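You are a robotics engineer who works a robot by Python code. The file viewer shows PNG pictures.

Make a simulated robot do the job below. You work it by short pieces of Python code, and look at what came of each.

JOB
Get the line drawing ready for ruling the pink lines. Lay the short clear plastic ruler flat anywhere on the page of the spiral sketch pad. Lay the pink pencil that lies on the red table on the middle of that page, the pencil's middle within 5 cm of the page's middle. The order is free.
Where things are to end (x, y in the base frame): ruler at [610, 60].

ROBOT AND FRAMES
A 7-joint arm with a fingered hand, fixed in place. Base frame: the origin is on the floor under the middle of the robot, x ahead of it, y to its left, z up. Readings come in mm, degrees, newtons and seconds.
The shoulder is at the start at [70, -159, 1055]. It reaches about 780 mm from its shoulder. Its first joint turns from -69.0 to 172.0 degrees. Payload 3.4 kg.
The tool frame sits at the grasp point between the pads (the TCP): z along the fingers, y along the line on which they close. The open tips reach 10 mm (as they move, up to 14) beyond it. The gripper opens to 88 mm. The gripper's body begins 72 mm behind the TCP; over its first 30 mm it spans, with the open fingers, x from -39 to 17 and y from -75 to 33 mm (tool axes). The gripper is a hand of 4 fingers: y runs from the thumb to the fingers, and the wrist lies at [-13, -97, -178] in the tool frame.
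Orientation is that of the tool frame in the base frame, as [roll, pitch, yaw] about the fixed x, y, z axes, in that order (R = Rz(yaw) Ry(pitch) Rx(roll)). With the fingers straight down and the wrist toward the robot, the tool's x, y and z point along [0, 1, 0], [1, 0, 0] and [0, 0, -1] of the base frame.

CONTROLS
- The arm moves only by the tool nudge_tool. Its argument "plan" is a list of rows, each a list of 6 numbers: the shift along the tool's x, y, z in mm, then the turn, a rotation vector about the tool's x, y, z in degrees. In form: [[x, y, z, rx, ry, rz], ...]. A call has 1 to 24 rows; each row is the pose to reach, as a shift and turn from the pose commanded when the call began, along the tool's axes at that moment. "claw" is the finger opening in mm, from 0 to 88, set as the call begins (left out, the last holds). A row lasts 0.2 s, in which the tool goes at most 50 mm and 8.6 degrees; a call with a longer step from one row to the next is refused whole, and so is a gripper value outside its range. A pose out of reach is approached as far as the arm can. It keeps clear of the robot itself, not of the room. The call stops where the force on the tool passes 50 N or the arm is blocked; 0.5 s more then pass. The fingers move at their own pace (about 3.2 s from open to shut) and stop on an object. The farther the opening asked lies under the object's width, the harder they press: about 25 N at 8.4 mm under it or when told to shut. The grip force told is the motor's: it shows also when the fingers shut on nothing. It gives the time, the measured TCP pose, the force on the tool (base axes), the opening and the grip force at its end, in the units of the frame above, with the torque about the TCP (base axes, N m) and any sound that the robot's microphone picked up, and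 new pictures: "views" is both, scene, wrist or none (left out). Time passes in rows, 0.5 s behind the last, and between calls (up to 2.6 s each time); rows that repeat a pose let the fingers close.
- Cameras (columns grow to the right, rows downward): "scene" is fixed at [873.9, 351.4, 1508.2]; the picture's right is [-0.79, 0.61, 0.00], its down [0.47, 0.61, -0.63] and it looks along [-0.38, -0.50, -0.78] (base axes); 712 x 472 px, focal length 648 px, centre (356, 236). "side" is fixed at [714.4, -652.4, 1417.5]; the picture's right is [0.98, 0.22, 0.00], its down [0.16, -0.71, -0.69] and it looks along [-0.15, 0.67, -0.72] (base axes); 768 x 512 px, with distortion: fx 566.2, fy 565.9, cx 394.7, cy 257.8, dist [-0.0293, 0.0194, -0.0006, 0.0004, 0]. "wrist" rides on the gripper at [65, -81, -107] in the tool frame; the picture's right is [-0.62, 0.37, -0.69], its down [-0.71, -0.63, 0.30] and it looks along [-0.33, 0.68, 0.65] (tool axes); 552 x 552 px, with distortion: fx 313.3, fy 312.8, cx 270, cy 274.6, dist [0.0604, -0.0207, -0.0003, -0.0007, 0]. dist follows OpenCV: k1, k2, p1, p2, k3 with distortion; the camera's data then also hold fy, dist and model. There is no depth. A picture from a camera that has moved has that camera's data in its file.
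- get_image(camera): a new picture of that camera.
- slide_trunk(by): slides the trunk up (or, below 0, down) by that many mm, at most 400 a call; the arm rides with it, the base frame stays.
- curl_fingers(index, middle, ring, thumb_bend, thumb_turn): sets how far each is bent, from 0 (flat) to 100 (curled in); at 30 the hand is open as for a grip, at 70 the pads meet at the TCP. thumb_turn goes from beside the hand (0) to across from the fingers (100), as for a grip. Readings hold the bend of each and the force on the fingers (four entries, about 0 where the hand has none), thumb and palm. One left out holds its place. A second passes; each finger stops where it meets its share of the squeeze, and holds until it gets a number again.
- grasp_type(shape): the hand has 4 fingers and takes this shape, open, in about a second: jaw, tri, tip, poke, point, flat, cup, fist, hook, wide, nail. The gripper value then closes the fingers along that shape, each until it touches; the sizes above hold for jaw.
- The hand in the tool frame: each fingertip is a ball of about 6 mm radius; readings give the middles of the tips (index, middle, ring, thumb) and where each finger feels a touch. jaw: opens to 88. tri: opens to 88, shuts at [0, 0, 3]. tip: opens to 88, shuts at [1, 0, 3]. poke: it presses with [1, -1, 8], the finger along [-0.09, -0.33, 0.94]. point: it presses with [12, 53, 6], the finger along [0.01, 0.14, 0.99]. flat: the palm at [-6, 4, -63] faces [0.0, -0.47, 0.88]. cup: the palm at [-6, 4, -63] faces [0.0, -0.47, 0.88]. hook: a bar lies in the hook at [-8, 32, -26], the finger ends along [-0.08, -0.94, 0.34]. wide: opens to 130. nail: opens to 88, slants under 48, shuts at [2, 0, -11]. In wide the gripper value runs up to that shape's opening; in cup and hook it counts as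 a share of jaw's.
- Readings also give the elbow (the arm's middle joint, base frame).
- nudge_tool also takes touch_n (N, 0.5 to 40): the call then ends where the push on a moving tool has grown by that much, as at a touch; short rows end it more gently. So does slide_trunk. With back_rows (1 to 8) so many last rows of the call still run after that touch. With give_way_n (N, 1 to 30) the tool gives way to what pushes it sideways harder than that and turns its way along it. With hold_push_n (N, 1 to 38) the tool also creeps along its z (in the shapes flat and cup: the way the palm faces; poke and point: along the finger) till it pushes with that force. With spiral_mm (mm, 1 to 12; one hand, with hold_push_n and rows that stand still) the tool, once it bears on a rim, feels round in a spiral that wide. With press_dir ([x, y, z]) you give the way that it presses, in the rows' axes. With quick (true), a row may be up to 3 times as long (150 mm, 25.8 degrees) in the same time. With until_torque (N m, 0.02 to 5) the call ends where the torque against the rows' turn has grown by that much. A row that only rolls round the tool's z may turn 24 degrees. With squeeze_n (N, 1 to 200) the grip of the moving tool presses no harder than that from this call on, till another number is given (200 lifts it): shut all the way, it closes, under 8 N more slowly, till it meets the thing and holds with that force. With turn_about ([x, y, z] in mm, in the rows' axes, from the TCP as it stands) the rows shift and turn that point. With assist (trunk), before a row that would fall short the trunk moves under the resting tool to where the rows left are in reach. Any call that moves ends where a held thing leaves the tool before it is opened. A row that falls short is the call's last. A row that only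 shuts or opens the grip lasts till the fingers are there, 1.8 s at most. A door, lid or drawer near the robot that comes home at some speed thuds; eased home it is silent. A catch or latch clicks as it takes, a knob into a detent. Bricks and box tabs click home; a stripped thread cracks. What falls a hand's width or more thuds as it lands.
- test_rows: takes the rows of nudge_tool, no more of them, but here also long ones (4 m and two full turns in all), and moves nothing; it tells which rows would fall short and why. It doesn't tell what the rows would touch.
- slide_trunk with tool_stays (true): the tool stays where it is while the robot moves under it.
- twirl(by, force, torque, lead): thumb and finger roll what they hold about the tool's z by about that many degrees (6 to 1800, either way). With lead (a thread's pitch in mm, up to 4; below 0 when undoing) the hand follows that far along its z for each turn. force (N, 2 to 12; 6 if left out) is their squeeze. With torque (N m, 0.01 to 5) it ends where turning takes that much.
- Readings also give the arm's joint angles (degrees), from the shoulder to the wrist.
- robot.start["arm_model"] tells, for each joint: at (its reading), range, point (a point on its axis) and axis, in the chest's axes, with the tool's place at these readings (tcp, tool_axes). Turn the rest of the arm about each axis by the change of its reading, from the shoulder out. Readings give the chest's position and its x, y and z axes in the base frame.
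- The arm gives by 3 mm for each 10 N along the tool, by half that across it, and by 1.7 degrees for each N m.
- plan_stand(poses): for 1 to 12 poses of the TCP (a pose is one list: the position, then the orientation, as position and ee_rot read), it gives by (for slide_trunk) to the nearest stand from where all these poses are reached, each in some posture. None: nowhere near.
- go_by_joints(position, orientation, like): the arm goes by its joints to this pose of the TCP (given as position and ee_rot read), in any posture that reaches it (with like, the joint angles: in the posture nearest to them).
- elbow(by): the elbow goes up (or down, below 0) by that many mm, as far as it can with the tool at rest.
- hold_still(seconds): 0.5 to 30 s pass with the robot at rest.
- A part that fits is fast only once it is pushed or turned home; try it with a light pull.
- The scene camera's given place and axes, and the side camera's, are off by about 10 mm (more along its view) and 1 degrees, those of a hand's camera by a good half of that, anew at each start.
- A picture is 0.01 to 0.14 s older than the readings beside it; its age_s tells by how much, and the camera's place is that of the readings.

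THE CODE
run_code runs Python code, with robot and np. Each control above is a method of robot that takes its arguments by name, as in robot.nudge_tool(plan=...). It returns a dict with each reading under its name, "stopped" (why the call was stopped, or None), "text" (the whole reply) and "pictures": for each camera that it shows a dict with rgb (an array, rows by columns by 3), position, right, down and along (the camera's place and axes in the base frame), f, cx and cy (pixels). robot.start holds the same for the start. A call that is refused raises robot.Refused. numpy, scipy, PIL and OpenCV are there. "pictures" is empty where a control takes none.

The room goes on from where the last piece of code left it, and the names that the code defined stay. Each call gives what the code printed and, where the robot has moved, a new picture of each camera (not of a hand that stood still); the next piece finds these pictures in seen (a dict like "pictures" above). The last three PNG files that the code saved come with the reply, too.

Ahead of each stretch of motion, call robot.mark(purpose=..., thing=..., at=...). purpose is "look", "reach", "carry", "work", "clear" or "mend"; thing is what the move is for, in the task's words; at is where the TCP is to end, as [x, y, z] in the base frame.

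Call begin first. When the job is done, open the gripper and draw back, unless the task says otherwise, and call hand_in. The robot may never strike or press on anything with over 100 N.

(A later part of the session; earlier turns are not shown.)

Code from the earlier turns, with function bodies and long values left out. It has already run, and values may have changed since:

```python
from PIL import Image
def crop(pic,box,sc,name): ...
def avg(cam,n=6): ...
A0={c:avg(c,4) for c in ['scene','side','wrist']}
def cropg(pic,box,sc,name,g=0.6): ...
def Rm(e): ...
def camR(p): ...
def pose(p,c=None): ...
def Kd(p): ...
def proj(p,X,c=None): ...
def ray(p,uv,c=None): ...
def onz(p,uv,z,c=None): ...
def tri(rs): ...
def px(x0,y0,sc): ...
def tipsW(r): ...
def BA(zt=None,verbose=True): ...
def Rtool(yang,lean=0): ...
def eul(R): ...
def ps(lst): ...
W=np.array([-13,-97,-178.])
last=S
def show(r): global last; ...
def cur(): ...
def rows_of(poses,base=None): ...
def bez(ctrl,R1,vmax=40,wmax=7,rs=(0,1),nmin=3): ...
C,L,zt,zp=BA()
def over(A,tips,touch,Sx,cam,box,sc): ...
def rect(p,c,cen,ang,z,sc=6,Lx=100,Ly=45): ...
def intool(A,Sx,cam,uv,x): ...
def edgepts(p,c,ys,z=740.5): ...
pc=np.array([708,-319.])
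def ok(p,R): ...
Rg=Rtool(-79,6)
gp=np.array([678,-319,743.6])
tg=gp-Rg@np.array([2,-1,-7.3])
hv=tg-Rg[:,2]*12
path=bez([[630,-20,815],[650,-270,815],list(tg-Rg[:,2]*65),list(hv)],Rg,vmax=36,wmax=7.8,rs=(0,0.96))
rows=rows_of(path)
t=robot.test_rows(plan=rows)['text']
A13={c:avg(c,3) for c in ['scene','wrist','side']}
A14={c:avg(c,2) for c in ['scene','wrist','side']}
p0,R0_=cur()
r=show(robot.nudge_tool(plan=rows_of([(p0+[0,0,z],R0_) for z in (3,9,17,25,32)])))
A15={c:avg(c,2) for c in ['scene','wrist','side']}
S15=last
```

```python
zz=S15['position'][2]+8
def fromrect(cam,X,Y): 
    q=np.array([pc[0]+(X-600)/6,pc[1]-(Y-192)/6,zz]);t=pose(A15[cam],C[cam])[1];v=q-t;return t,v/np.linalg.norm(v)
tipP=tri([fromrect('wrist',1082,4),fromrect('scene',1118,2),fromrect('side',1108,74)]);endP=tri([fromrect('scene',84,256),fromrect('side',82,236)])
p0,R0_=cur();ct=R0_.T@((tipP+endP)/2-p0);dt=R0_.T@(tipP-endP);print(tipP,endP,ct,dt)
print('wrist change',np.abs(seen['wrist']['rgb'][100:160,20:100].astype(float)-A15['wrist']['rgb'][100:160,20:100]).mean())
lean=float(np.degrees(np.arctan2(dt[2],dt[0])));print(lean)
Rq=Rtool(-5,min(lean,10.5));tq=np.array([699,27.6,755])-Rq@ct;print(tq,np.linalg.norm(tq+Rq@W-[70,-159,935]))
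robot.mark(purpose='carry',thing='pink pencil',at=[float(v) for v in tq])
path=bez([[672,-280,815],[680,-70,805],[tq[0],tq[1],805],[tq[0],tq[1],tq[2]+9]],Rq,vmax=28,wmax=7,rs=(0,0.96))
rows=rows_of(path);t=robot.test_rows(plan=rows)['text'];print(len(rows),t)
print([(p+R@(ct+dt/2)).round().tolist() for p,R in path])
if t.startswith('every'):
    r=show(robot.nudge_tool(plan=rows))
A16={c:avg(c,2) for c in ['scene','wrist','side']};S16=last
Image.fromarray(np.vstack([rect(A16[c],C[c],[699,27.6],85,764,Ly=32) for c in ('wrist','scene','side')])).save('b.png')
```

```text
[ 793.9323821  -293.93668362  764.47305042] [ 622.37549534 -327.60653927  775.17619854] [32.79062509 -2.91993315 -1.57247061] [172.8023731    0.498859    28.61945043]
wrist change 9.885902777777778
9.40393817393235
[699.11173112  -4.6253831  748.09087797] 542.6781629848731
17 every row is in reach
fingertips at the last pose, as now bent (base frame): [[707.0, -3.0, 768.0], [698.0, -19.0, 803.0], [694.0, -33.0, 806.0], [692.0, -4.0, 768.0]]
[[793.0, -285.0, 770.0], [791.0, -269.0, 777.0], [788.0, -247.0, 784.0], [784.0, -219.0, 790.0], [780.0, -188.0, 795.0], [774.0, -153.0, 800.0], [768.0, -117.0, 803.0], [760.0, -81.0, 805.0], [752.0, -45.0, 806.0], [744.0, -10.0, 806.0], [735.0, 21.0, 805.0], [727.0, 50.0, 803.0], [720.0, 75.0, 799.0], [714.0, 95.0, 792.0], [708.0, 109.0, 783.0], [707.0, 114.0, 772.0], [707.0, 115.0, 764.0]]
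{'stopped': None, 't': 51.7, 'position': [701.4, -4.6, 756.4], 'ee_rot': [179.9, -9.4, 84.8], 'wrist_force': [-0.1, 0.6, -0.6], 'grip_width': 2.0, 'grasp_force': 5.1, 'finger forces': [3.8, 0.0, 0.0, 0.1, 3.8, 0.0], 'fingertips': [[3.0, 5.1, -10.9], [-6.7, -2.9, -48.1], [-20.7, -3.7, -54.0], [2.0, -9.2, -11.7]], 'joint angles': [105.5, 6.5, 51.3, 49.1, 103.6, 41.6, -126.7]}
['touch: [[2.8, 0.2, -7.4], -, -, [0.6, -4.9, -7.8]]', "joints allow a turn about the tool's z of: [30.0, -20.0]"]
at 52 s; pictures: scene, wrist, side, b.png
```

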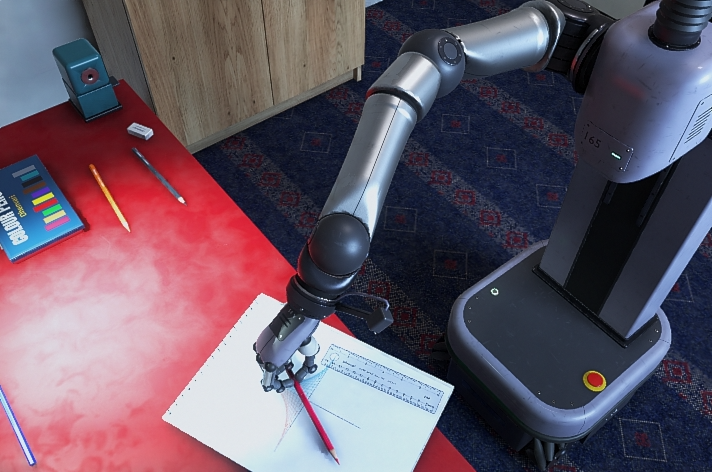

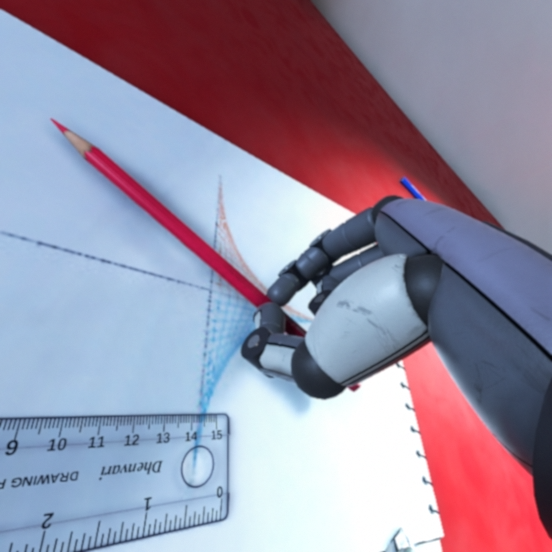

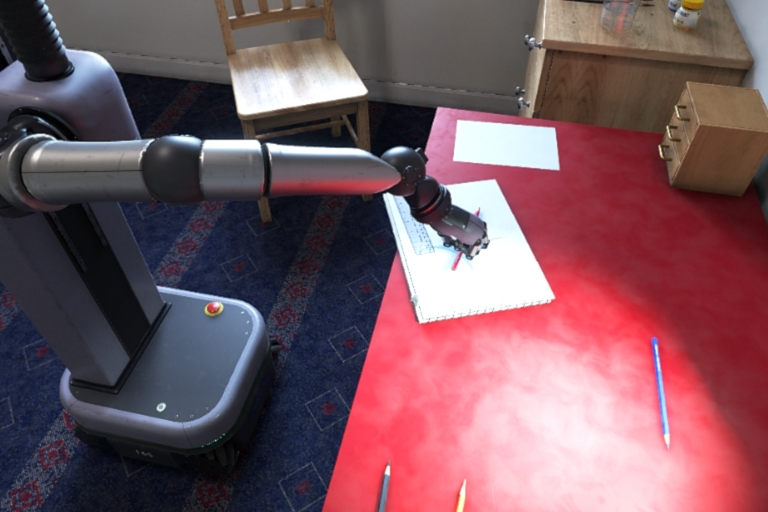

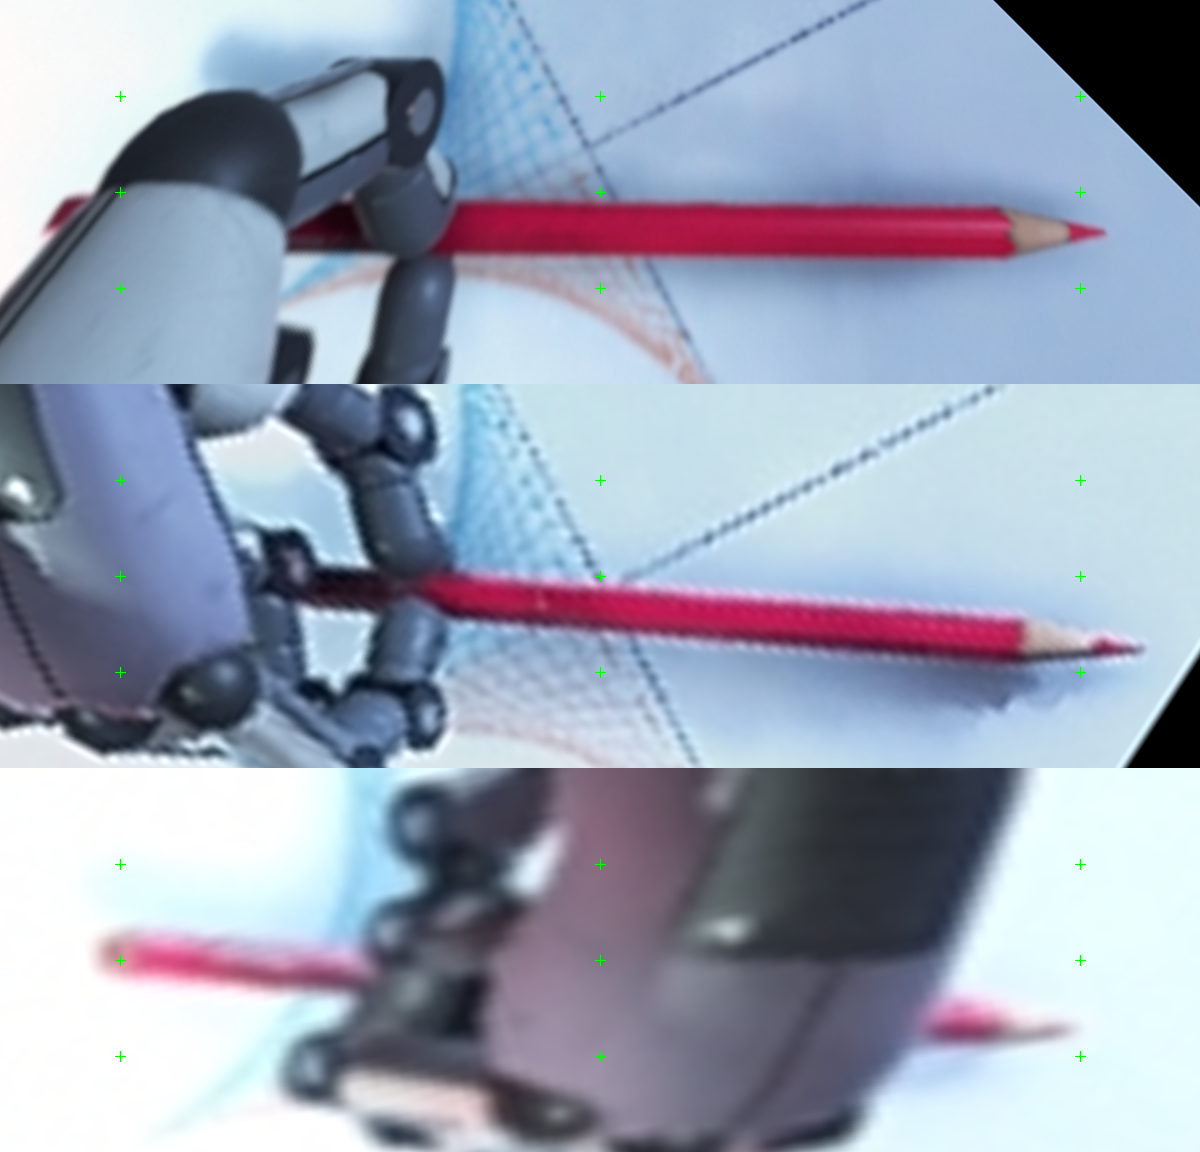

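```python
p0,R0_=cur()
pl=[(p0+[dx,0,-dz],R0_) for dx,dz in ((-2,2),(-3,4.5),(-3,6.5),(-3,8),(-3,9),(-3,10),(-3,11),(-3,12),(-3,13))]
r=show(robot.nudge_tool(plan=rows_of(pl),touch_n=1.2))
if r['stopped']:
    p0,R0_=cur()
    robot.mark(purpose='clear',thing='pink pencil',at=[560,-30,880])
    r=show(robot.nudge_tool(plan=rows_of([(p0+[0,0,z],R0_) for z in (0,0.3,0.8,3,9,18,28)]),claw=22))
A17={c:avg(c,2) for c in ['scene','wrist','side']};S17=last
Image.fromarray(np.vstack([rect(A17[c],C[c],[699,27.6],85,755,Ly=32) for c in ('wrist','scene','side')])).save('b.png')
```

```text
{'stopped': "stopped in row 9: the force on the tool changed by as much as was asked; the commanded pose now lies on the row's line, as far along as the tool got", 't': 53.9, 'position': [698.5, -4.0, 746.7], 'ee_rot': [179.9, -9.4, 84.8], 'wrist_force': [1.0, -0.6, 1.3], 'grip_width': 2.5, 'grasp_force': 4.6, 'finger forces': [4.7, 0.0, 0.0, 0.0, 4.5, 0.0], 'fingertips': [[3.0, 5.1, -10.9], [-6.7, -2.9, -48.1], [-20.7, -3.7, -54.0], [3.2, -10.1, -11.6]], 'joint angles': [105.2, 6.8, 50.4, 50.7, 102.4, 40.3, -124.7]}
['touch: [[2.0, 1.0, -8.0], -, -, [0.5, -5.0, -7.6]]', "joints allow a turn about the tool's z of: [30.0, -20.0]", "stopped in row 9: the force on the tool changed by as much as was asked; the commanded pose now lies on the row's line, as far along as the tool got"]
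{'stopped': None, 't': 56.7, 'position': [697.6, -2.9, 775.2], 'ee_rot': [179.9, -9.4, 84.8], 'wrist_force': [0.1, -0.3, -0.3], 'grip_width': 22.1, 'grasp_force': 0.1, 'finger forces': [0.1, 0.0, 0.0, 0.0, 0.0, 0.0], 'fingertips': [[1.6, 16.1, -10.8], [-7.0, -2.3, -39.9], [-21.1, -5.6, -46.5], [1.8, -17.6, -11.6]], 'joint angles': [107.8, 7.5, 52.0, 51.2, 103.6, 43.1, -126.2]}
["joints allow a turn about the tool's z of: [30.0, -30.0]"]
at 57 s; pictures: scene, wrist, side, b.png
```

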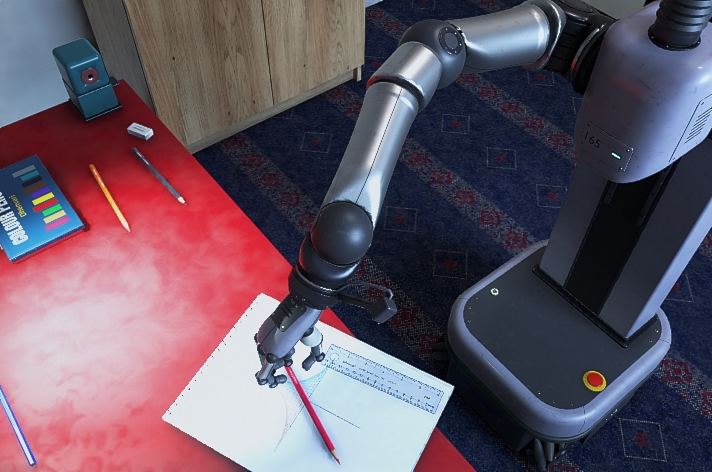

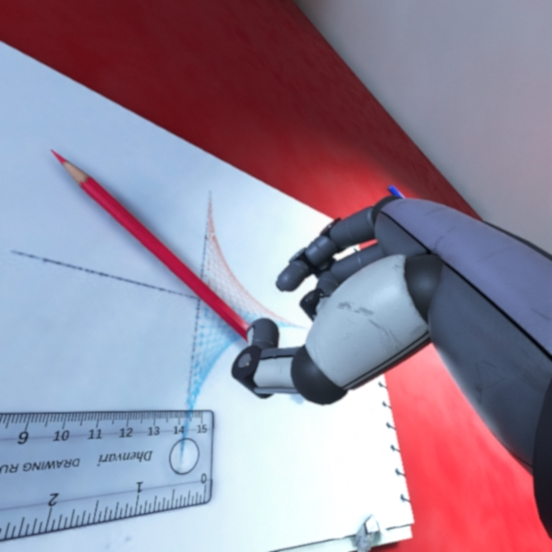

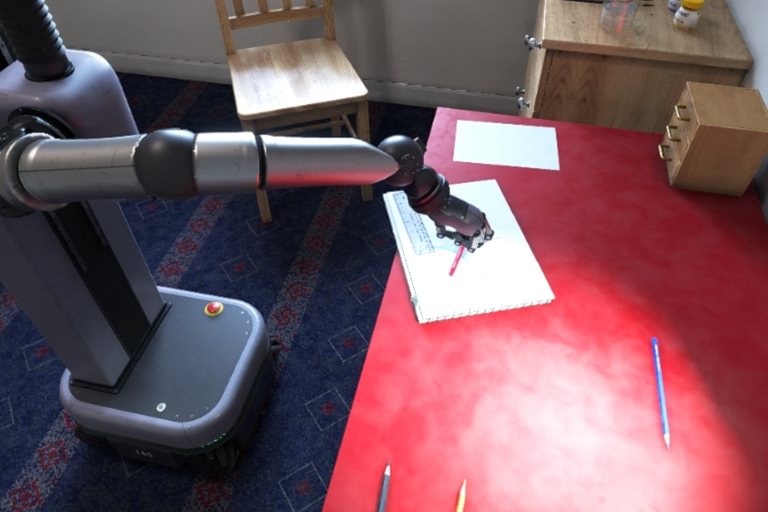

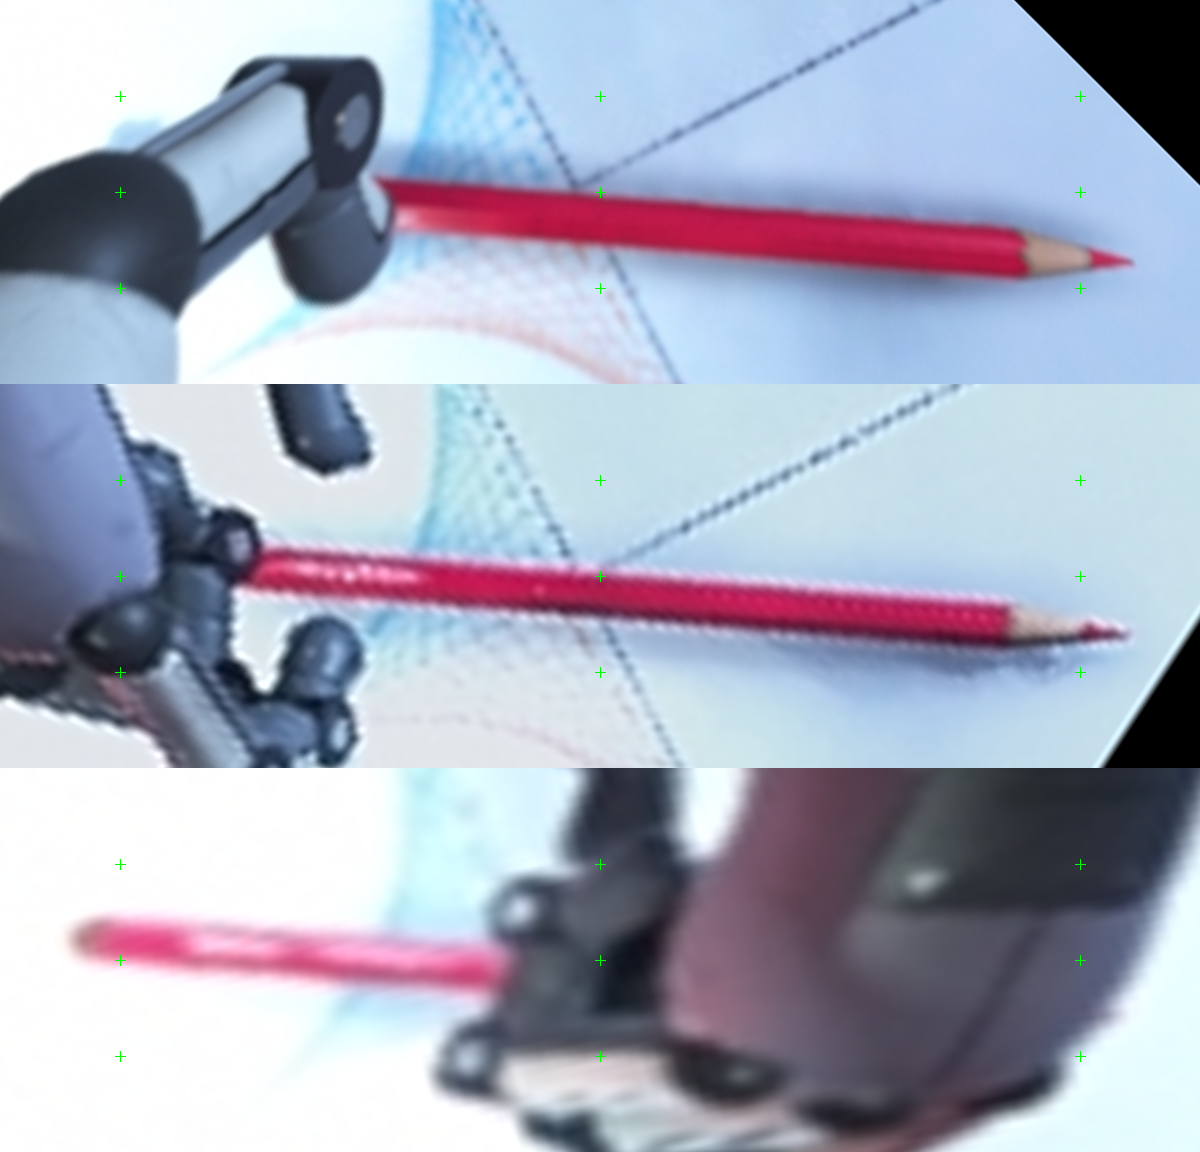

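```python
robot.mark(purpose='clear',thing='pink pencil',at=[560,-30,900])
p0,R0_=cur()
path=bez([[p0[0]-5,p0[1],870],[560,-30,900]],Rtool(-5),vmax=28)
r=show(robot.nudge_tool(plan=rows_of(path),claw=88,squeeze_n=200))
A18={c:avg(c,3) for c in ['scene','side']}
Image.fromarray(np.vstack([rect(A18[c],C[c],[699,27.6],85,755,Ly=22) for c in ('scene','side')]+[rect(A18[c],C[c],[610,60],112.5,753,Ly=40) for c in ('scene',)])).save('b.png')
d=[np.clip(3*np.abs(A18[c]['rgb'].astype(int)-A0[c]['rgb']),0,255).astype(np.uint8)[:472,:712] for c in ('scene',)]
Image.fromarray(np.hstack(d)).save('a.png')
```

```text
{'stopped': None, 't': 59.4, 'position': [558.9, -31.7, 900.2], 'ee_rot': [179.8, -0.1, 85.0], 'wrist_force': [-0.2, -0.3, 0.1], 'grip_width': 77.1, 'grasp_force': 0.1, 'finger forces': [0.1, 0.1, 0.0, 0.0, 0.0, 0.0], 'fingertips': [[0.5, 48.7, 2.1], [-7.0, -2.3, -39.9], [-21.1, -5.6, -46.5], [1.6, -50.1, 1.3]], 'joint angles': [140.3, 20.9, 49.6, 92.8, 101.6, 57.3, -112.0]}
["joints allow a turn about the tool's z of: [100.0, -40.0]"]
at 63 s; pictures: scene, wrist, side, b.png, a.png
```

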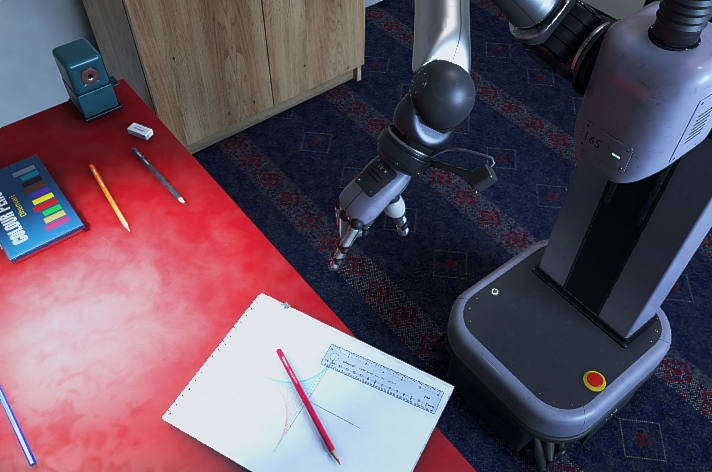

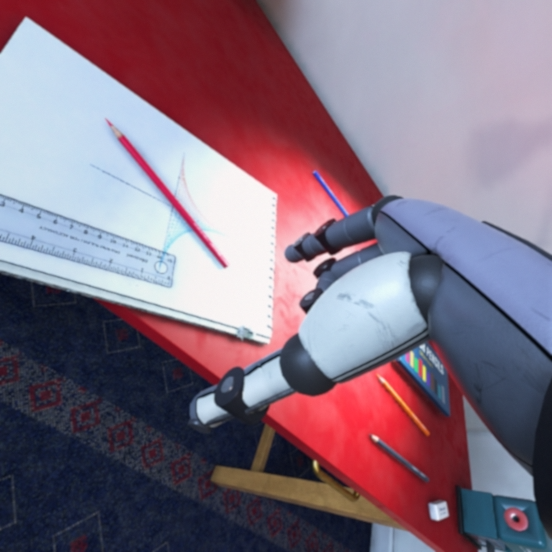

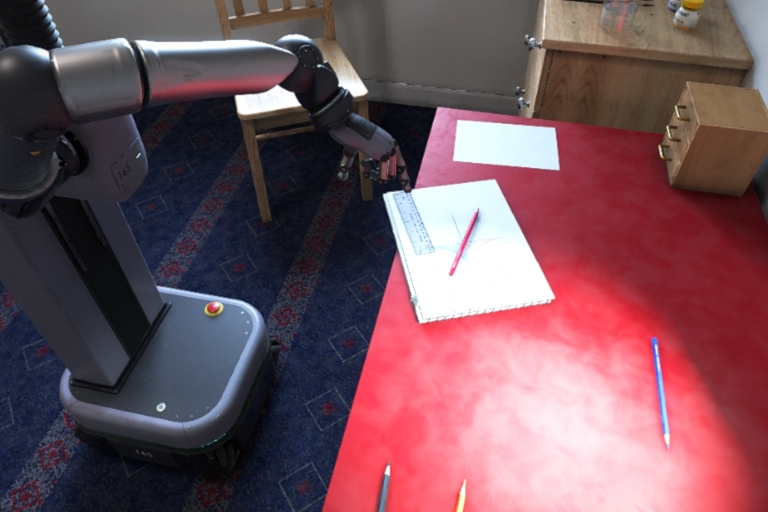

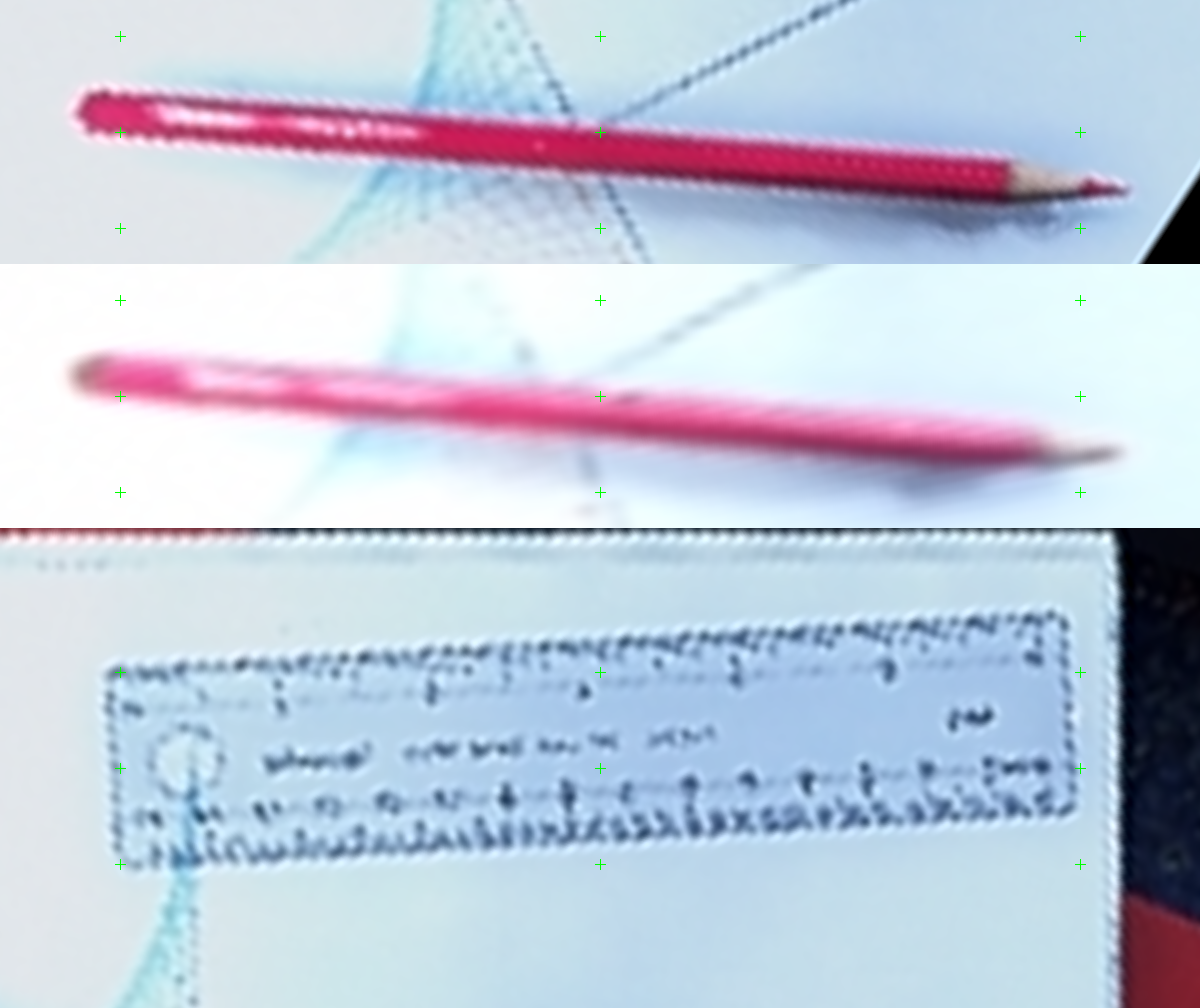

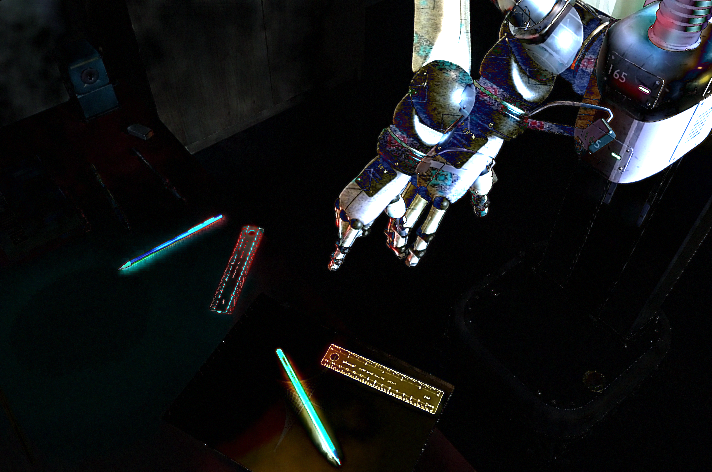

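Request:
hand_in()

```text
Handed in.
```

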